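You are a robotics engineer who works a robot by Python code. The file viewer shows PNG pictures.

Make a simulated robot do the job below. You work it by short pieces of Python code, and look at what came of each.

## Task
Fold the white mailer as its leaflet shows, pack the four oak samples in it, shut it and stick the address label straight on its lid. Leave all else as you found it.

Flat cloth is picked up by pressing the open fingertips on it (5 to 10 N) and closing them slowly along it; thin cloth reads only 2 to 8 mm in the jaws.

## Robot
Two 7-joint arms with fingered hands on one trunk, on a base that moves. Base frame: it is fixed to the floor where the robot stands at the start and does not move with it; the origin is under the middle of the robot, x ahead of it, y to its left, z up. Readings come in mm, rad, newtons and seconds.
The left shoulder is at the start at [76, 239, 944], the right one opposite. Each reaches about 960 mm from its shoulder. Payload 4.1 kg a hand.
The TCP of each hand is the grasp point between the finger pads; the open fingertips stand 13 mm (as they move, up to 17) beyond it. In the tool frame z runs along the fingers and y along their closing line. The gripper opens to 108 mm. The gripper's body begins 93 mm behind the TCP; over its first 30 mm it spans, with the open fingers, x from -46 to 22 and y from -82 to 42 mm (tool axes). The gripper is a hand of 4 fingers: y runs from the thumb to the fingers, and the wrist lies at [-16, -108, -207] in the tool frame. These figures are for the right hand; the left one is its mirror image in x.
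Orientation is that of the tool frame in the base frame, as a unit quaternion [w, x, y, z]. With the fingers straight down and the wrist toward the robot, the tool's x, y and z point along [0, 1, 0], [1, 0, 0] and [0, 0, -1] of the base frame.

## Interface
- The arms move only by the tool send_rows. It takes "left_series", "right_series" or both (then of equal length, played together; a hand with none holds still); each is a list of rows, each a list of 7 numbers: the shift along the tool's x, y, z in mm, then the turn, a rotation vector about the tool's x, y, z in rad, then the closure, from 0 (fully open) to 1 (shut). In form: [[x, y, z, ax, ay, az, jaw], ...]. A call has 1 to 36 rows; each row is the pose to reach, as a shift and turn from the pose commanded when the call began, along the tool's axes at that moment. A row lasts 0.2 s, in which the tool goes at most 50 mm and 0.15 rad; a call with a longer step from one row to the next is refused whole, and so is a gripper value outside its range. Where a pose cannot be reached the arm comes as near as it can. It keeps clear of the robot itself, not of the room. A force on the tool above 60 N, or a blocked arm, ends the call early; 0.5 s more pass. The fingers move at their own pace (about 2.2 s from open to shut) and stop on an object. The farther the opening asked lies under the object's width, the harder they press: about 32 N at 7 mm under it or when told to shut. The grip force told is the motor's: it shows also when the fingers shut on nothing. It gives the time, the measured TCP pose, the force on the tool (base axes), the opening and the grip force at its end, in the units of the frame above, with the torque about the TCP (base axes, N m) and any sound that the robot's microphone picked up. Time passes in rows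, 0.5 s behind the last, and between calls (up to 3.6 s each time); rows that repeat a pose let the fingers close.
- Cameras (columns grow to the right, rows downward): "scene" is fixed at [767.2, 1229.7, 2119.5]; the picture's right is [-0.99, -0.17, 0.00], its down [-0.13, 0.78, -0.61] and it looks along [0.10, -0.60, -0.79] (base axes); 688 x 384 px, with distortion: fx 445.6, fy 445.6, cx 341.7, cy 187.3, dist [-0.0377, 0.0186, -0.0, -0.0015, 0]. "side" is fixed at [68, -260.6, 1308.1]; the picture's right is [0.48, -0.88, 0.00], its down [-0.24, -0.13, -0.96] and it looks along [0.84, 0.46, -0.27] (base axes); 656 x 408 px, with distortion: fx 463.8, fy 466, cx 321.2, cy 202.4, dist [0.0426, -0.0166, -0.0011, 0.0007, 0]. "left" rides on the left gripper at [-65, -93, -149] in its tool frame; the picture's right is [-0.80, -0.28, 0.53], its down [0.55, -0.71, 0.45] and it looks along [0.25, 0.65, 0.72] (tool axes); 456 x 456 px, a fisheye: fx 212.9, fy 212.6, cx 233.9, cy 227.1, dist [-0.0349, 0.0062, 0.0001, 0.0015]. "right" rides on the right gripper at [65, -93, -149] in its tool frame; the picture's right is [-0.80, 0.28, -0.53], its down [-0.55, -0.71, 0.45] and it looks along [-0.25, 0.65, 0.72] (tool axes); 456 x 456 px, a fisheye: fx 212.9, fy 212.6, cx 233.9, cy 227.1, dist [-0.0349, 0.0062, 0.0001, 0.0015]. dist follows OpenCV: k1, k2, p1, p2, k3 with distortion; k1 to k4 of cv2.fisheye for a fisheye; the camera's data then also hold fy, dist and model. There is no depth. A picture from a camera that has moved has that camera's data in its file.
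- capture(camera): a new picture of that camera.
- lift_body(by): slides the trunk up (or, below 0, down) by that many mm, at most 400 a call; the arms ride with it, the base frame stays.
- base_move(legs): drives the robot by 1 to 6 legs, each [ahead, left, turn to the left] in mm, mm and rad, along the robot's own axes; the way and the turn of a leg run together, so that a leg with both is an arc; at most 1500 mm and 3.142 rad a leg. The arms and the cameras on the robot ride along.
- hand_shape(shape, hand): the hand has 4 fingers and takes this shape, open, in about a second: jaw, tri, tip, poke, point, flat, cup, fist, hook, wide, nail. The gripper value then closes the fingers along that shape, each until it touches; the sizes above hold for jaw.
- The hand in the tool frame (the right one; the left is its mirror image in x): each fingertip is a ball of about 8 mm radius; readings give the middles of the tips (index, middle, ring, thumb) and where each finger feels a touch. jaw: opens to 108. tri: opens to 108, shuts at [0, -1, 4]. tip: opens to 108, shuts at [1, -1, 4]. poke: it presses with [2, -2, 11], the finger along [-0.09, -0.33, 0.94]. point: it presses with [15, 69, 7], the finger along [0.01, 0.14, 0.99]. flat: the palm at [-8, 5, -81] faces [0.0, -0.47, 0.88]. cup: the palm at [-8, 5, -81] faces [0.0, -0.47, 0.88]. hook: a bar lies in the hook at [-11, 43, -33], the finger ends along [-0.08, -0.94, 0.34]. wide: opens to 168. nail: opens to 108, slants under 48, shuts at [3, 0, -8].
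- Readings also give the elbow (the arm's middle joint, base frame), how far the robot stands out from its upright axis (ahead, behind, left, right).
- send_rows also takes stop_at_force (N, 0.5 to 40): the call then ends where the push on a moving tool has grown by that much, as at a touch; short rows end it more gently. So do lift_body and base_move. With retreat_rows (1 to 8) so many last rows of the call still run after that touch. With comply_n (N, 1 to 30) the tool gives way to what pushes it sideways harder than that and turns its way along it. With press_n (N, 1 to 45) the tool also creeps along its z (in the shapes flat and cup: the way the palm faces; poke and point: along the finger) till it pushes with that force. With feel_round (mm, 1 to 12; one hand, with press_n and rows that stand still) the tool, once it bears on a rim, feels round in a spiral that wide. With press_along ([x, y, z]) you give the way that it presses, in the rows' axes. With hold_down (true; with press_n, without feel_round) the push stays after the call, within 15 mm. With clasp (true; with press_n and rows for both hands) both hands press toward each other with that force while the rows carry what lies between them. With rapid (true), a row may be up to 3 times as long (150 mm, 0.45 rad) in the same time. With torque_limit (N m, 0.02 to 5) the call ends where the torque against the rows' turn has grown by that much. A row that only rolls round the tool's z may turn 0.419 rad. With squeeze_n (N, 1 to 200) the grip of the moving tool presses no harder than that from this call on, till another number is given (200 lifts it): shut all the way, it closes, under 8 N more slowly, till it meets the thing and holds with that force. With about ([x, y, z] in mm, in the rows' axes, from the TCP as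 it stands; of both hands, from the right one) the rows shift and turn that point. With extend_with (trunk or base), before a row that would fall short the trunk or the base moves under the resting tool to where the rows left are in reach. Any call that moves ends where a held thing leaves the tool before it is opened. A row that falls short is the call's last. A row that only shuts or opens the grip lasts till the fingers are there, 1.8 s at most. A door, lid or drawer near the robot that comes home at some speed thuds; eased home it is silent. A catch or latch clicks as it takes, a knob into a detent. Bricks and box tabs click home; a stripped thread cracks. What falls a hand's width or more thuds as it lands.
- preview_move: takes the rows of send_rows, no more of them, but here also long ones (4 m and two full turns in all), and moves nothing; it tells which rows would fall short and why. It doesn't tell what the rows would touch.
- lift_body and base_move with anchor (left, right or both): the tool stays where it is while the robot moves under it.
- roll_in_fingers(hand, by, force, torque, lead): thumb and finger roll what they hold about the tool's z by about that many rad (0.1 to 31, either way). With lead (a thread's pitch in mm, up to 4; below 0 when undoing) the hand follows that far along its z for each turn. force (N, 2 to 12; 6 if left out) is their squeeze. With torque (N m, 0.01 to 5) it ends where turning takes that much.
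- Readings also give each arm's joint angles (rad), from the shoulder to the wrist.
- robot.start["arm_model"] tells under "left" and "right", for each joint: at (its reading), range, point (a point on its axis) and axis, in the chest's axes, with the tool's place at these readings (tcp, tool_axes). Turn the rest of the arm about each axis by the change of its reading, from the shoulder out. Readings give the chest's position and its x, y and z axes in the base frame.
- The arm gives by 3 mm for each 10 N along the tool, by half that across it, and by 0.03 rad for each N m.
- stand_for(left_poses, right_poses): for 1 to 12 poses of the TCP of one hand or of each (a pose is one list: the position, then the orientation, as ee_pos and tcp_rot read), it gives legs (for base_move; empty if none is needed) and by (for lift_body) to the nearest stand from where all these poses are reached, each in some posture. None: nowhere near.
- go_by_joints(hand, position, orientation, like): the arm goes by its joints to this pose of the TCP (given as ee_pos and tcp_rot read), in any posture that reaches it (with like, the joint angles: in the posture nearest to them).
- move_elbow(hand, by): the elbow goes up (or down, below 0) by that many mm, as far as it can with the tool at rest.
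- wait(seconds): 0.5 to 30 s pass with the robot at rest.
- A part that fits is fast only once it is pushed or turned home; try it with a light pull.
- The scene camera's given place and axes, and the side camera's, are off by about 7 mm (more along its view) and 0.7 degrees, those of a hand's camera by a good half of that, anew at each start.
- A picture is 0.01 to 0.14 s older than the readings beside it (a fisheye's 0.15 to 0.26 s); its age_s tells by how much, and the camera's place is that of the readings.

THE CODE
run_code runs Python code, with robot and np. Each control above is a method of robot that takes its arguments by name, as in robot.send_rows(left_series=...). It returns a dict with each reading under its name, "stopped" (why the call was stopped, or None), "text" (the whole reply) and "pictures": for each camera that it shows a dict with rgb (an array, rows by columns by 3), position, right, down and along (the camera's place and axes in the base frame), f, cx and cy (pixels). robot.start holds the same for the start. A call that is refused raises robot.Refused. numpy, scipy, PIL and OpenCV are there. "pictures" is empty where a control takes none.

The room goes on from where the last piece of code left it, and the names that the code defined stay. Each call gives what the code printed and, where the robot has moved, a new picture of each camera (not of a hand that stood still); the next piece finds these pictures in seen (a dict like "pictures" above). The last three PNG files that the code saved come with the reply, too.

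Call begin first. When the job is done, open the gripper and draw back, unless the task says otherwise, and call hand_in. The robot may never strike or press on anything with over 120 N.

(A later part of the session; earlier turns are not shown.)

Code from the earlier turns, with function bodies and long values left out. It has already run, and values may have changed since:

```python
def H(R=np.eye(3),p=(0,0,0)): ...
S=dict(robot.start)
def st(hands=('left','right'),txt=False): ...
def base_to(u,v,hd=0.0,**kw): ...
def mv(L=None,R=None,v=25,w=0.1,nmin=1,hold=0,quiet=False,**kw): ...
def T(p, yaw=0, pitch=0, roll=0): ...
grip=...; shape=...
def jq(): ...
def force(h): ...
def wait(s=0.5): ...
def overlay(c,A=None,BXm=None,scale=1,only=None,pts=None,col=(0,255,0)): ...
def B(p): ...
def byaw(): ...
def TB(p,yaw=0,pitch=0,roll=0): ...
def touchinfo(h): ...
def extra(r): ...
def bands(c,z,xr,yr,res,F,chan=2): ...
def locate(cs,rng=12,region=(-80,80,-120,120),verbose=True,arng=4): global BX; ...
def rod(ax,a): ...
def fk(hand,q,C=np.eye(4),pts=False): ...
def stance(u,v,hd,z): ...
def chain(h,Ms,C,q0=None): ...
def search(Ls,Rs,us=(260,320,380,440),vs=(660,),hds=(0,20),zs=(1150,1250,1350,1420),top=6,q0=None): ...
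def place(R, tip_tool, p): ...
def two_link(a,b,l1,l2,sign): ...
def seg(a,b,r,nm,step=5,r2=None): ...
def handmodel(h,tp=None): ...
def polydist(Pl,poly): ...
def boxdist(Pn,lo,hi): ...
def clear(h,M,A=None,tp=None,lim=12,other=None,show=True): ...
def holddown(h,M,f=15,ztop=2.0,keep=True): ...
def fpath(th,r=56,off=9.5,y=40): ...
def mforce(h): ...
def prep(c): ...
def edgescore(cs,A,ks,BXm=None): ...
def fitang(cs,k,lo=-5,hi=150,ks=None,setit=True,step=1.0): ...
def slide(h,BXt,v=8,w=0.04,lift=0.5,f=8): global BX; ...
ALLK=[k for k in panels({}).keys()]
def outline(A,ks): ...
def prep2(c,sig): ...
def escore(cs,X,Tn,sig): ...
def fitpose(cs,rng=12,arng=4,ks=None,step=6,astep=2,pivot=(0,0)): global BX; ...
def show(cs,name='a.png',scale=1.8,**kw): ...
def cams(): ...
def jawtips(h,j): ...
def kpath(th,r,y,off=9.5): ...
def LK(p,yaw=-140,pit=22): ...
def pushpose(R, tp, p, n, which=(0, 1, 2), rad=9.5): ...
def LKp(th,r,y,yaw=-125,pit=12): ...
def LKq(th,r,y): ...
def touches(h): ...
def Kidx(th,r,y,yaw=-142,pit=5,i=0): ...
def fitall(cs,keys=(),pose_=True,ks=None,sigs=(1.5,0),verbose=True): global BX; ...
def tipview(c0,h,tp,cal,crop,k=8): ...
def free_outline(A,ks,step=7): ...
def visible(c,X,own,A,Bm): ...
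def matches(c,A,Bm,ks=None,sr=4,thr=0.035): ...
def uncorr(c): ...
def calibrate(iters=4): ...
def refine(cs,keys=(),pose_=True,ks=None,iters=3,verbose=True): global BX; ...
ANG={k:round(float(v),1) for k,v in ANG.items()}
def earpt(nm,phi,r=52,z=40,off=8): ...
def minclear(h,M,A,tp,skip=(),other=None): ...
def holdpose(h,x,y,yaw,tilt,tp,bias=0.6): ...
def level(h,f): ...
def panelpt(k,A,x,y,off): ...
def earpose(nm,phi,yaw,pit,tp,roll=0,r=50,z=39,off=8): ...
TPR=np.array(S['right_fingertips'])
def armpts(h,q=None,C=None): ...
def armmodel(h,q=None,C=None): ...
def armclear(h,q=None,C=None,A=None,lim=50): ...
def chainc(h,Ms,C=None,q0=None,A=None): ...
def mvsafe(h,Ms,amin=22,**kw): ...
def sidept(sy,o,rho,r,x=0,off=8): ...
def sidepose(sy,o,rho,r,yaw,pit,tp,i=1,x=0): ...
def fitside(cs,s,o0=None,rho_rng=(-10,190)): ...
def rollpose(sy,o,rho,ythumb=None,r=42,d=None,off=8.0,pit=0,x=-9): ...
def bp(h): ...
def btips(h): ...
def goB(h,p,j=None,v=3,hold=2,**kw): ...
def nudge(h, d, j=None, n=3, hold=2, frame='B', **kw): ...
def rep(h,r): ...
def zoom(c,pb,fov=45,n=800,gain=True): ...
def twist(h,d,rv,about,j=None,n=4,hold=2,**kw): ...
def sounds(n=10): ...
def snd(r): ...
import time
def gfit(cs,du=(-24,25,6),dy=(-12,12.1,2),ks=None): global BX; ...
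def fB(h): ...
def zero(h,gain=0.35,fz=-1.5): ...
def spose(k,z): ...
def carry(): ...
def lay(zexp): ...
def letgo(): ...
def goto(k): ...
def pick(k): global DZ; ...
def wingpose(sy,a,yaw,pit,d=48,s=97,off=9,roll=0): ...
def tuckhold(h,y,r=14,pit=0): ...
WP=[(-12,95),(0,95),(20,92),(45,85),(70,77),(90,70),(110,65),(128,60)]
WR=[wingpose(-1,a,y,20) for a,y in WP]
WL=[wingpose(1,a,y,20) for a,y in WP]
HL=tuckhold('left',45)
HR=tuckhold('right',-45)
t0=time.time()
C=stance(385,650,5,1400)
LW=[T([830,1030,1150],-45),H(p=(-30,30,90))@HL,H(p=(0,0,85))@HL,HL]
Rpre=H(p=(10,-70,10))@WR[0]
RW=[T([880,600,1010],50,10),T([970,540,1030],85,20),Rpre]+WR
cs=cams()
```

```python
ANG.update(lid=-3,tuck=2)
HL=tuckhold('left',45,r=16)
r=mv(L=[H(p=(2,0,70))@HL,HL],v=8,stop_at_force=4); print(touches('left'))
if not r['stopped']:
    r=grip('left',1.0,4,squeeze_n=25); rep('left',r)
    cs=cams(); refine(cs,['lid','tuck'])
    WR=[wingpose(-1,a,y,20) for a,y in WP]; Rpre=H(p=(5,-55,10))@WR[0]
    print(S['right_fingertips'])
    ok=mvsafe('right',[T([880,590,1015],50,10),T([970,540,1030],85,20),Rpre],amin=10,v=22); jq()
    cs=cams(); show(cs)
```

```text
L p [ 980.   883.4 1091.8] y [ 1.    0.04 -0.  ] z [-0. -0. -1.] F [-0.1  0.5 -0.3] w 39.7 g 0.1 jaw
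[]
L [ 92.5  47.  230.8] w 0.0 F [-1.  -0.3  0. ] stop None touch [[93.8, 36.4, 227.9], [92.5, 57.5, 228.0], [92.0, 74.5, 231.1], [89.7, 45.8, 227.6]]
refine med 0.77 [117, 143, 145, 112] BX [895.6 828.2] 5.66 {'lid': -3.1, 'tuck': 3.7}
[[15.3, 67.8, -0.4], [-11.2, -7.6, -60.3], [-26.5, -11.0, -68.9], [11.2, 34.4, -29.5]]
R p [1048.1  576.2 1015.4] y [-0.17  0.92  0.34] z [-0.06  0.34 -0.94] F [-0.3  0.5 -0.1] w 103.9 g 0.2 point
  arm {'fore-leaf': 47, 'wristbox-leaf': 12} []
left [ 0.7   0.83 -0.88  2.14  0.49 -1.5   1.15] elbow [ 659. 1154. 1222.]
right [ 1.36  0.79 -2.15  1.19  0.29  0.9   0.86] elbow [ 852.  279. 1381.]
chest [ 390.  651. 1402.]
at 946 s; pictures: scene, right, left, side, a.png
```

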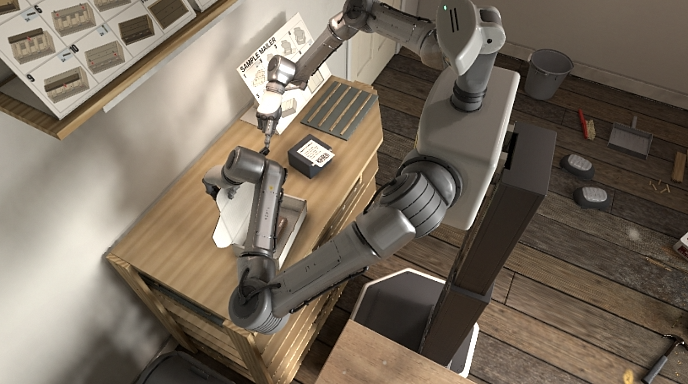

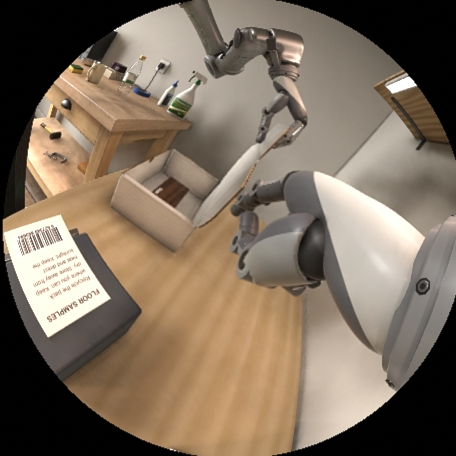

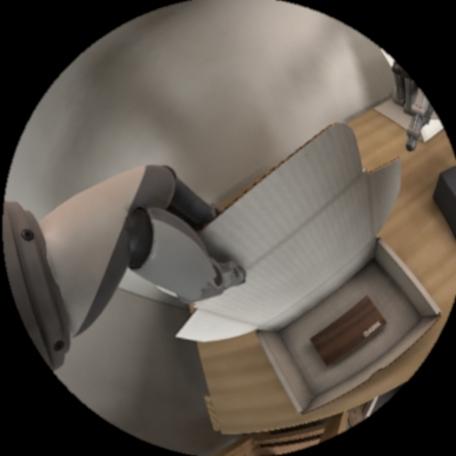

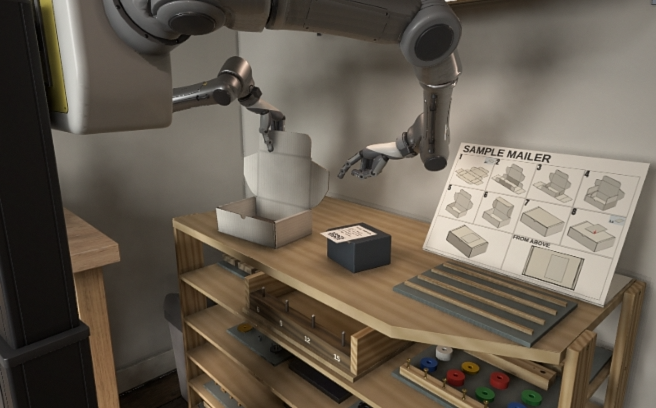

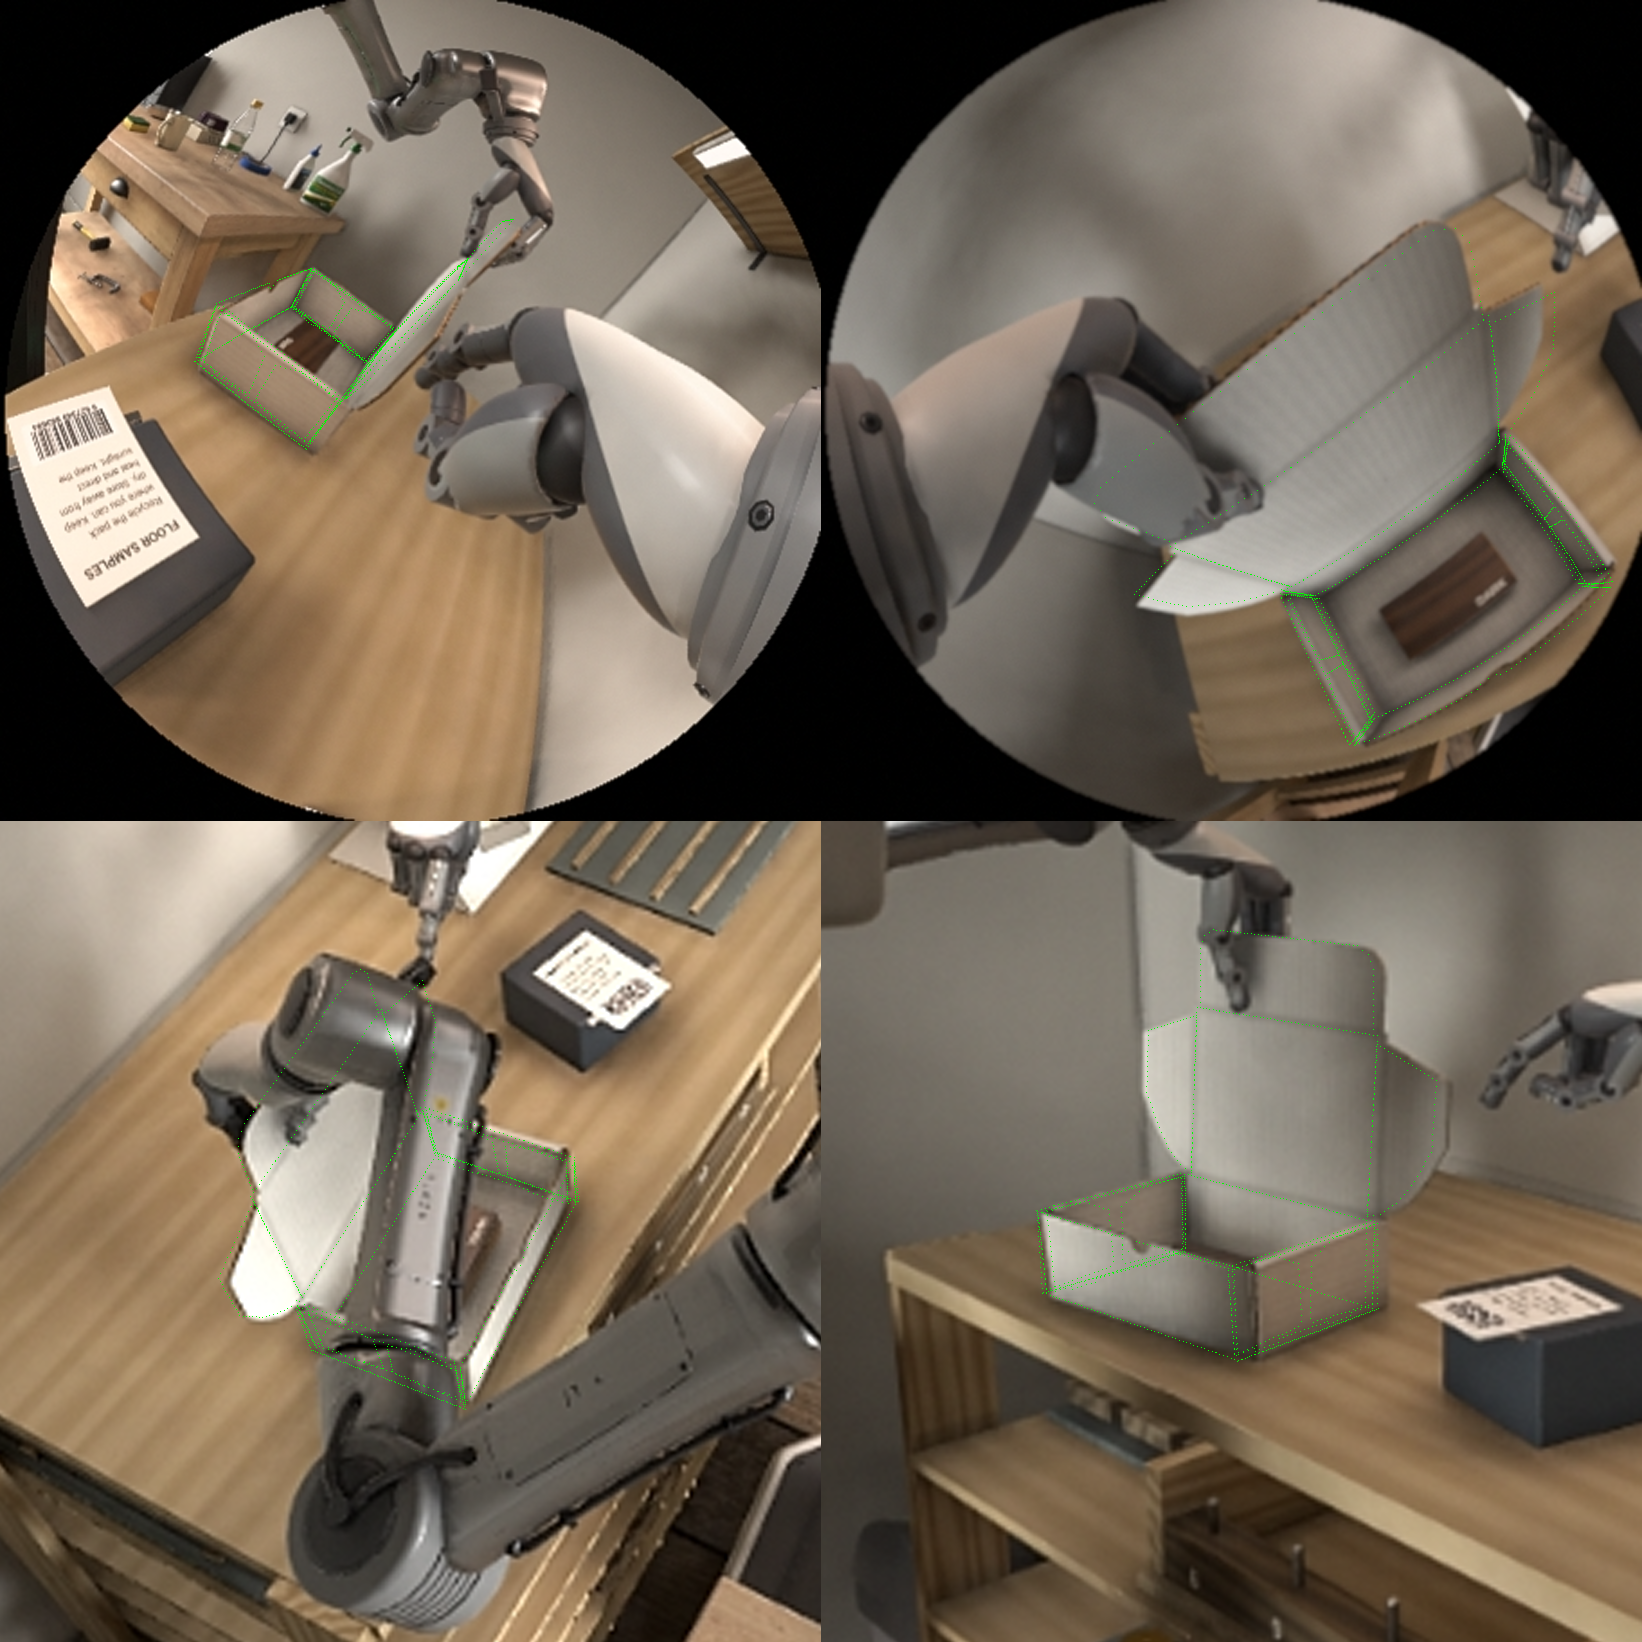

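```python
gfit(cs,du=(-12,13,4),dy=(-2,8.1,1.5)); refine(cs,['lid','tuck']); show(cs); print(touches('left'))
```

```text
[[1.51, 4.0, -4.0, 4.0], [1.49, 4.0, -4.0, 2.5], [1.48, 4.0, 0.0, 4.0], [1.48, 0.0, -4.0, 4.0]]
refine med 0.5 [145, 134, 146, 125] BX [899.9 822.3] 9.2 {'lid': -2.3, 'tuck': 1.2}
[array([ 89. ,  38.2, 228.7]), array([ 89.6,  57.4, 229. ]), array([ 90.1,  73.3, 233.6]), array([ 86.3,  46.7, 228.7])]
at 946 s; pictures: a.png
```

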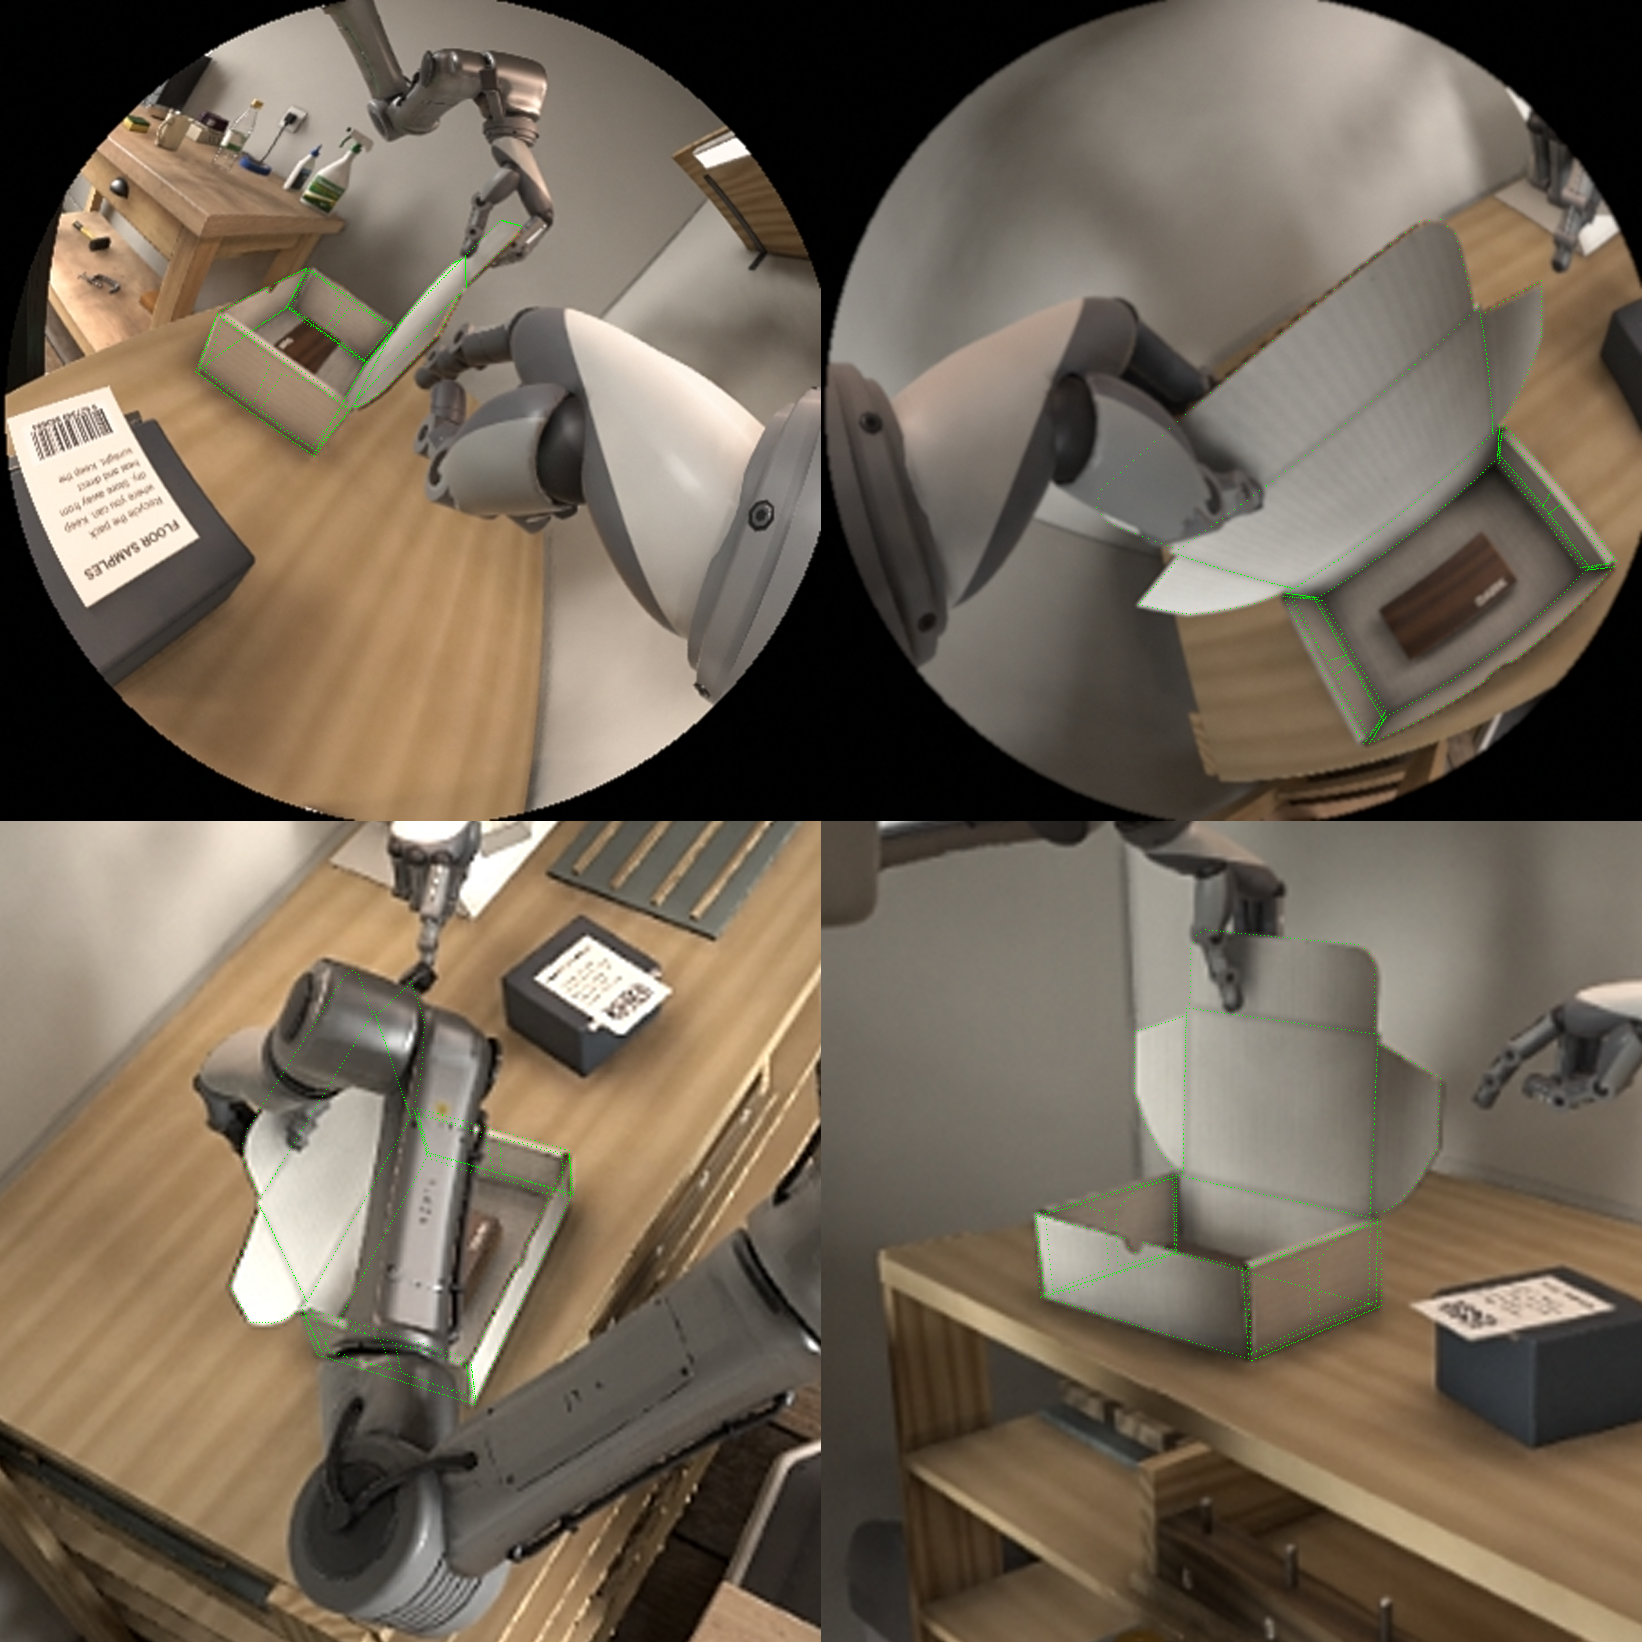

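```python
def WRp(a,sy=-1,d=50):
    y=float(np.interp(a,[0,20,45,70,90,110,128,150],[88,86,82,76,70,65,60,55]))
    return wingpose(sy,a,y,20,d=d)
r=mv(R=[H(p=(8,-45,5))@WRp(-14),WRp(-14)],v=10,stop_at_force=4,quiet=True); rep('right',r)
if not r['stopped']:
    r=mv(R=[WRp(a) for a in (0,15,30,45)],v=3.5,stop_at_force=5,quiet=True); rep('right',r)
cs=cams(); ANG['wR']=35
gfit(cs,du=(-16,17,4),dy=(-12,2.1,2),ks=[k for k in ALLK if k!='wR']); fitang(cs,'wR',0,70); refine(cs,['lid','tuck','wR']); show(cs); print(force('left'))
```

```text
R [ 116.  -214.9  144. ] w 103.9 F [-0.5 -0.1  0.6] stop None touch []
R [  61.1 -210.6  148.4] w 103.9 F [ 0.7 -0.5  0.2] stop None touch [[46.6, -152.5, 188.7], None, None, None]
[[1.53, -8.0, 16.0, -8.0], [1.48, -4.0, 16.0, -8.0], [1.47, -8.0, 12.0, -8.0], [1.46, -8.0, 16.0, -10.0]]
wR [(10.0, 1.96), (44.0, 1.09)]
refine med 0.62 [158, 119, 145, 137] BX [890.5 834.2] 1.53 {'lid': -2.5, 'tuck': 1.7, 'wR': 12.1}
[-0.754  0.701  0.3  ]
at 953 s; pictures: scene, right, side, a.png
```

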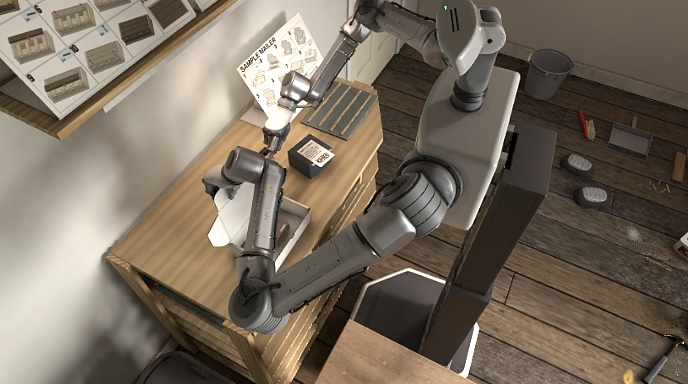

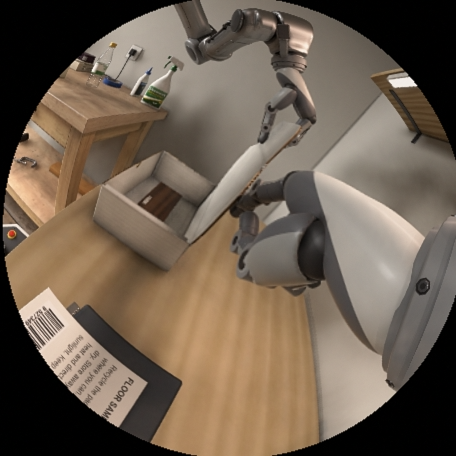

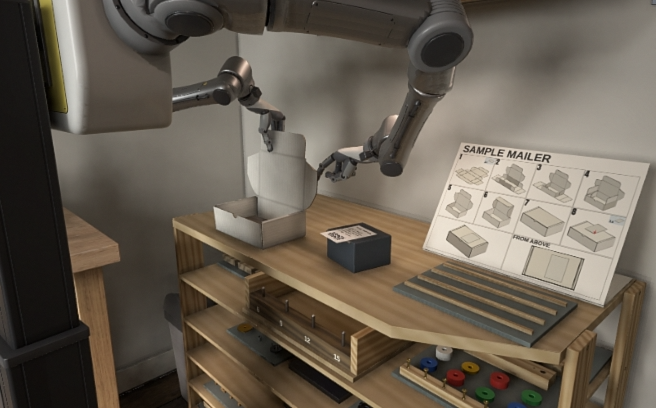

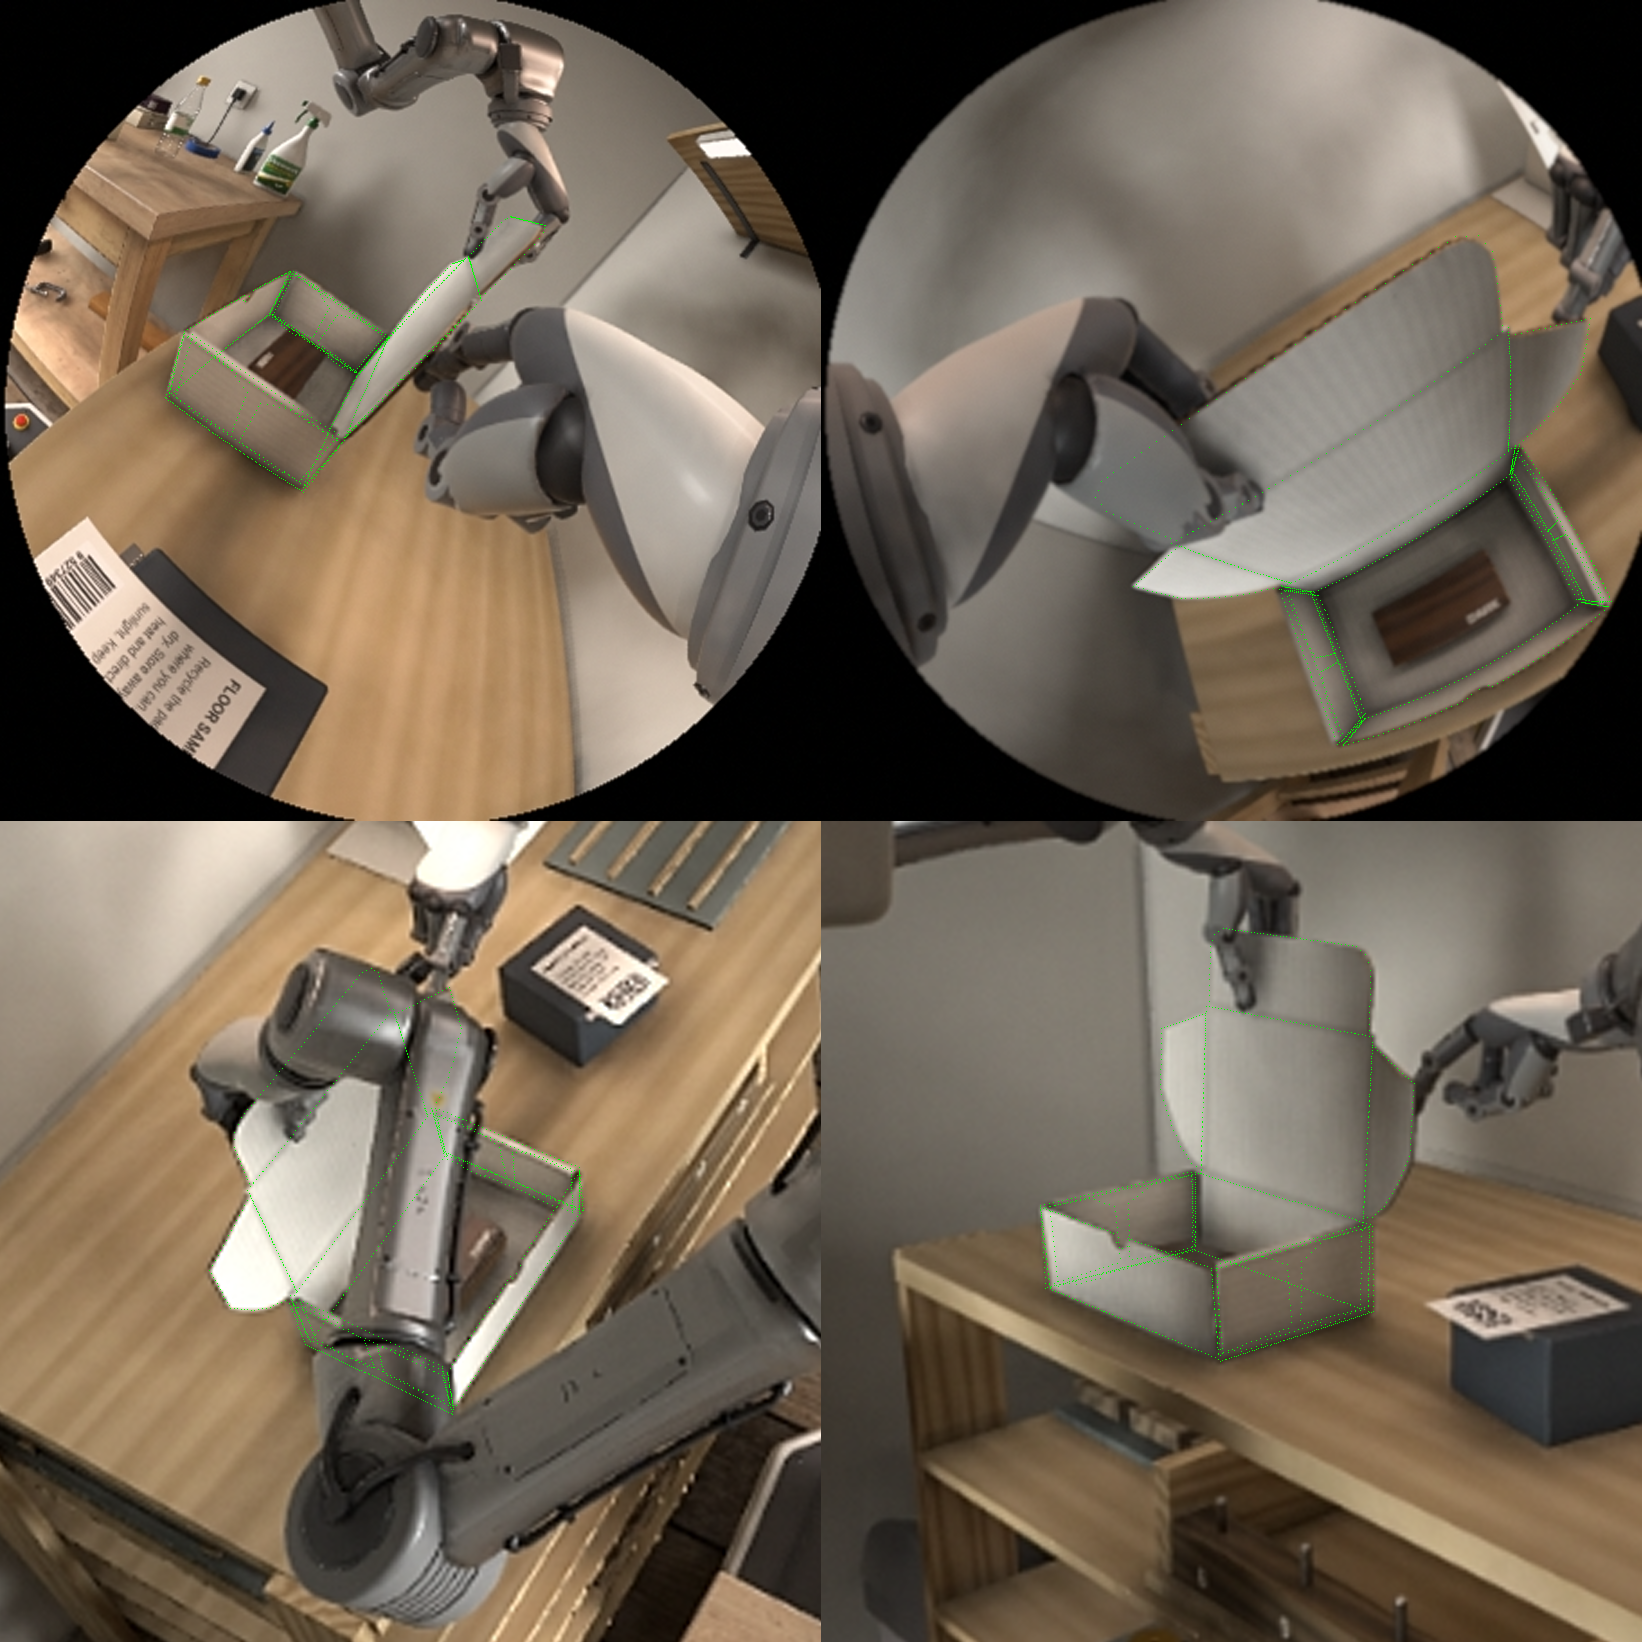

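```python
tpS=jawtips('left',1.0)
for yh in (-45,-60,-72):
    Hh=tuckhold('left',yh,r=16); print(yh,[(a,min([v for k,v in clear('right',WRp(a),{**ANG,'wR':a},TPR,lim=80,other=(Hh,tpS),show=False).items() if 'OTHER' in k] or [80])) for a in (45,90,110,130,140)])
    chainc('left',[Hh])
```

```text
-45 [(45, 80), (90, 80), (110, 71.9), (130, 60.1), (140, 53.9)]
[ 1.09  0.82 -1.37  2.12  0.55 -1.4   1.57] 0.39 0.0 [ 749. 1122. 1314.] {}
-60 [(45, 80), (90, 73.3), (110, 63.9), (130, 53.0), (140, 47.0)]
[ 1.12  0.79 -1.39  2.11  0.56 -1.42  1.59] 0.41 0.0 [ 758. 1111. 1316.] {}
-72 [(45, 79.0), (90, 66.6), (110, 58.1), (130, 48.3), (140, 42.7)]
[ 1.14  0.76 -1.41  2.1   0.56 -1.42  1.61] 0.42 0.0 [ 765. 1101. 1318.] {}
at 953 s; pictures: none, as the robot has not moved
```

```python
r=mv(R=[WRp(-20,d=58)],v=6,quiet=True); 
r=grip('left',0.68,2); wait(0.8)
cs=cams(); ANG['wR']=0; refine(cs,['lid','tuck','wR'])
Hh=tuckhold('left',-77,r=16)
r=mv(L=[Hh],v=10,stop_at_force=4,quiet=True); rep('left',r)
r=grip('left',1.0,4,squeeze_n=32); rep('left',r)
cs=cams(); gfit(cs,du=(-12,13,4),dy=(-2,9.1,1.5)); refine(cs,['lid','tuck','wR']); print(btips('right')[0],panelpt('wR',{},50,97,9).round(1))
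```

```text
refine med 0.53 [145, 109, 144, 142] BX [893.6 829.8] 4.05 {'lid': -2.4, 'tuck': 2.4, 'wR': 1.6}
L [ 89.6 -77.  230.7] w 35.9 F [-0.3 -0.1  1.2] stop None touch []
L [ 88.8 -77.1 229.6] w 0.0 F [-0.1  0.6  0.9] stop None touch [[89.4, -85.5, 226.7], [87.9, -68.2, 225.2], [85.9, -49.7, 229.7], [85.1, -77.0, 225.8]]
[[1.4, -8.0, -8.0, 5.5], [1.39, -8.0, -4.0, 5.5], [1.37, -8.0, -8.0, 7.0], [1.36, -8.0, -4.0, 7.0]]
refine med 0.5 [155, 132, 136, 120] BX [888.9 819.1] 9.71 {'lid': -1.5, 'tuck': 3.5, 'wR': 3.6}
[  94.6 -157.3  166.6] [  89.2 -154.5  167.9]
at 965 s; pictures: scene, right, left, side
```

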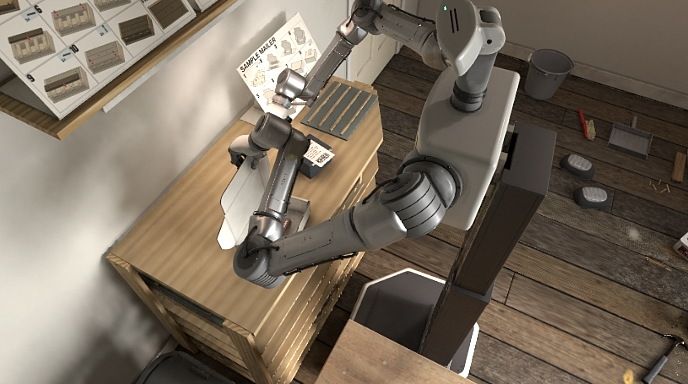

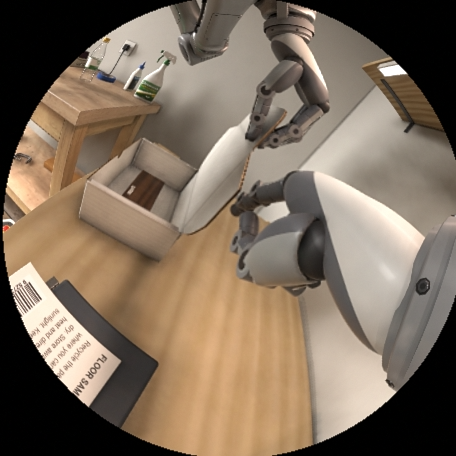

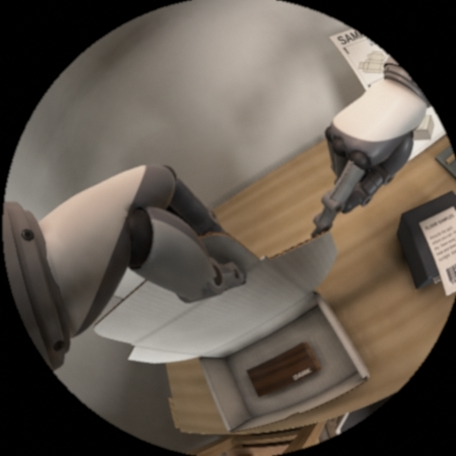

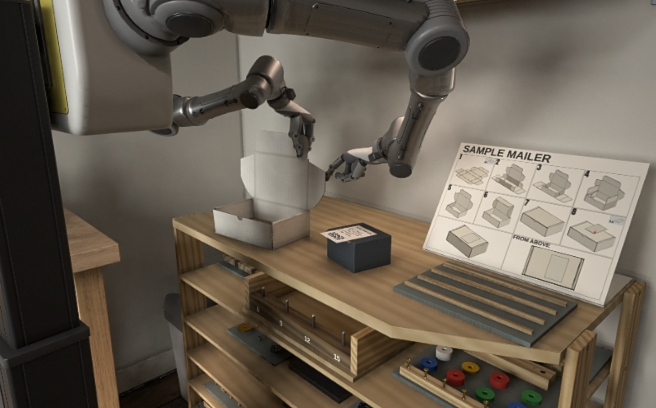

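```python
def track(k,lo,hi,wide=False):
    cs=cams()
    if wide: gfit(cs,du=(-12,13,4),dy=(-8,8.1,2),ks=[q for q in ALLK if q!=k])
    fitang(cs,k,lo,hi); refine(cs,['lid','tuck',k]); return cs
r=mv(R=[WRp(a,d=48) for a in (0,15,30,45)],v=3.5,stop_at_force=5,quiet=True); rep('right',r)
cs=track('wR',15,70,True)
r=mv(R=[WRp(a,d=48) for a in (50,62,75)],v=3.5,stop_at_force=5,quiet=True); rep('right',r)
cs=track('wR',45,100,True); show(cs)
```

```text
R [  63.3 -207.9  147.9] w 0.2 F [ 3.7 -2.1  0.1] stop None touch [[52.5, -135.9, 169.7], None, None, None]
[[1.33, 0.0, 12.0, -4.0], [1.33, -4.0, 12.0, -4.0], [1.33, -4.0, 8.0, -4.0], [1.32, -4.0, 12.0, -6.0]]
wR [(27.0, 1.75), (48.0, 1.34), (19.0, 1.19), (68.0, 0.56)]
refine med 0.62 [154, 128, 139, 117] BX [883.  824.6] 5.69 {'lid': -5.2, 'tuck': 3.1, 'wR': 31.0}
R [  43.1 -192.5  151.4] w 103.6 F [ 1.9 -2.1 -0.1] stop None touch [[43.1, -118.8, 171.1], None, None, None]
[[1.36, 0.0, 4.0, 0.0], [1.36, 0.0, 8.0, 0.0], [1.35, -4.0, 8.0, -2.0], [1.34, -4.0, 4.0, -2.0]]
wR [(69.0, 2.08), (45.0, 0.98)]
refine med 0.59 [145, 140, 137, 106] BX [881.3 826.7] 4.98 {'lid': -5.3, 'tuck': 0.9, 'wR': 69.9}
at 973 s; pictures: scene, right, side, a.png
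```

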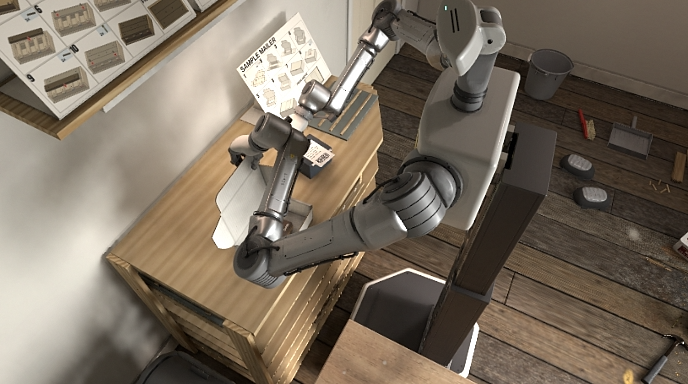

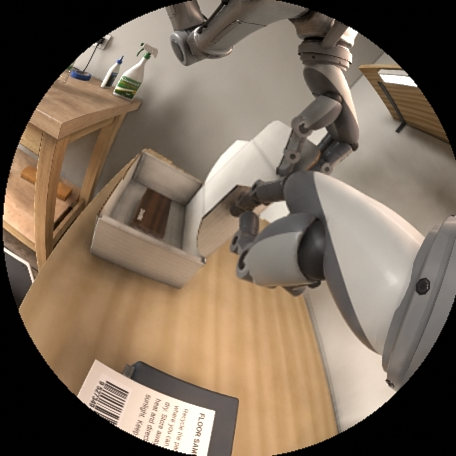

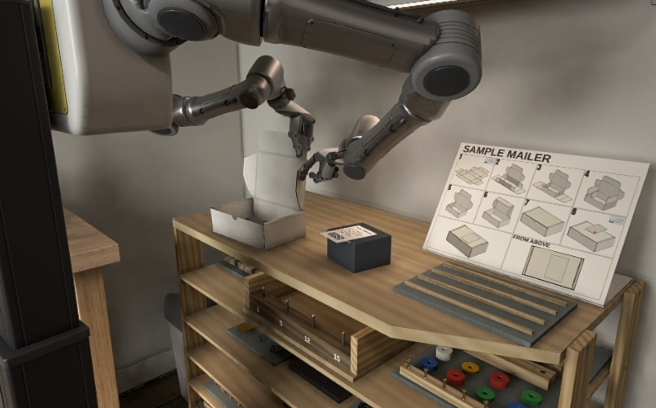

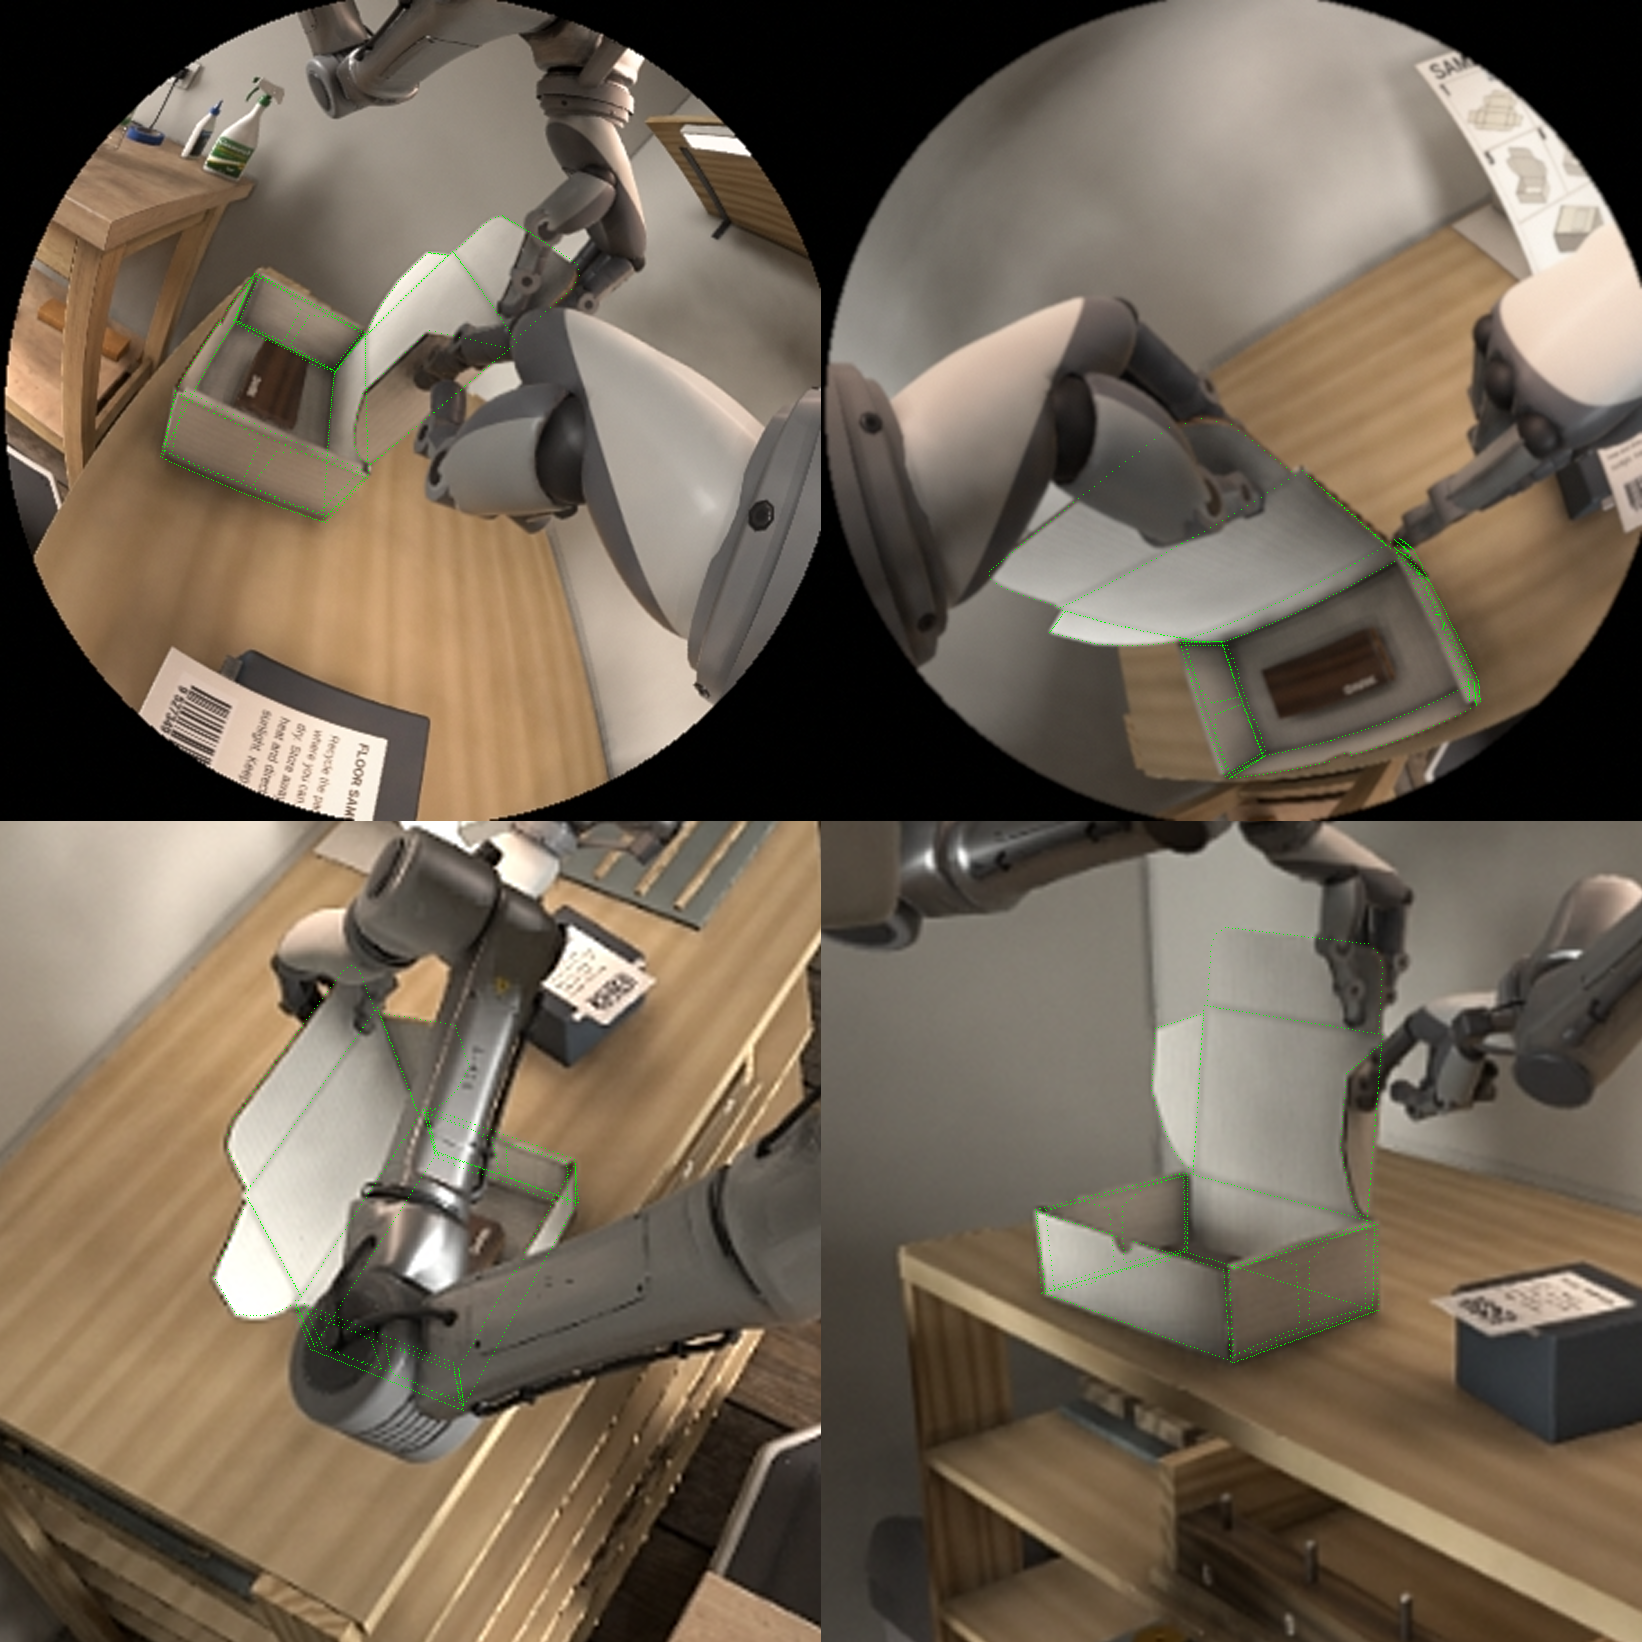

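```python
r=mv(R=[WRp(a,d=48) for a in (82,95,108)],v=3.5,stop_at_force=5,quiet=True); rep('right',r)
cs=track('wR',80,125)
r=mv(R=[WRp(a,d=48) for a in (118,129)],v=3,stop_at_force=5,quiet=True); rep('right',r)
cs=track('wR',100,150)
r=mv(R=[WRp(a,d=48) for a in (110,90,72,62)],v=6,quiet=True); rep('right',r)
cs=track('wR',60,110); show(cs)
```

```text
R [  28.8 -160.6  151. ] w 0.3 F [ 0.3 -1.8 -0.9] stop None touch [[46.9, -88.6, 170.7], None, None, None]
wR [(104.0, 1.78), (81.0, 0.48)]
refine med 0.63 [152, 134, 136, 100] BX [884.2 825.7] 5.8 {'lid': -3.8, 'tuck': 2.2, 'wR': 109.1}
R [  26.5 -145.8  148.8] w 103.7 F [-1.4 -3.  -1.3] stop None touch [[51.8, -79.4, 168.3], None, None, None]
wR [(149.0, 1.22), (115.0, 1.18), (137.0, 1.09), (130.0, 1.02)]
refine med 0.6 [142, 128, 132, 100] BX [888.7 823.5] 7.1 {'lid': -2.2, 'tuck': 3.3, 'wR': 127.7}
R [  48.1 -198.4  149. ] w 0.0 F [-0.5  0.3 -0.3] stop None touch []
wR [(82.0, 1.89)]
refine med 0.63 [146, 148, 133, 108] BX [891.2 821.8] 7.87 {'lid': -0.4, 'tuck': 1.0, 'wR': 84.4}
at 981 s; pictures: scene, right, side, a.png
```

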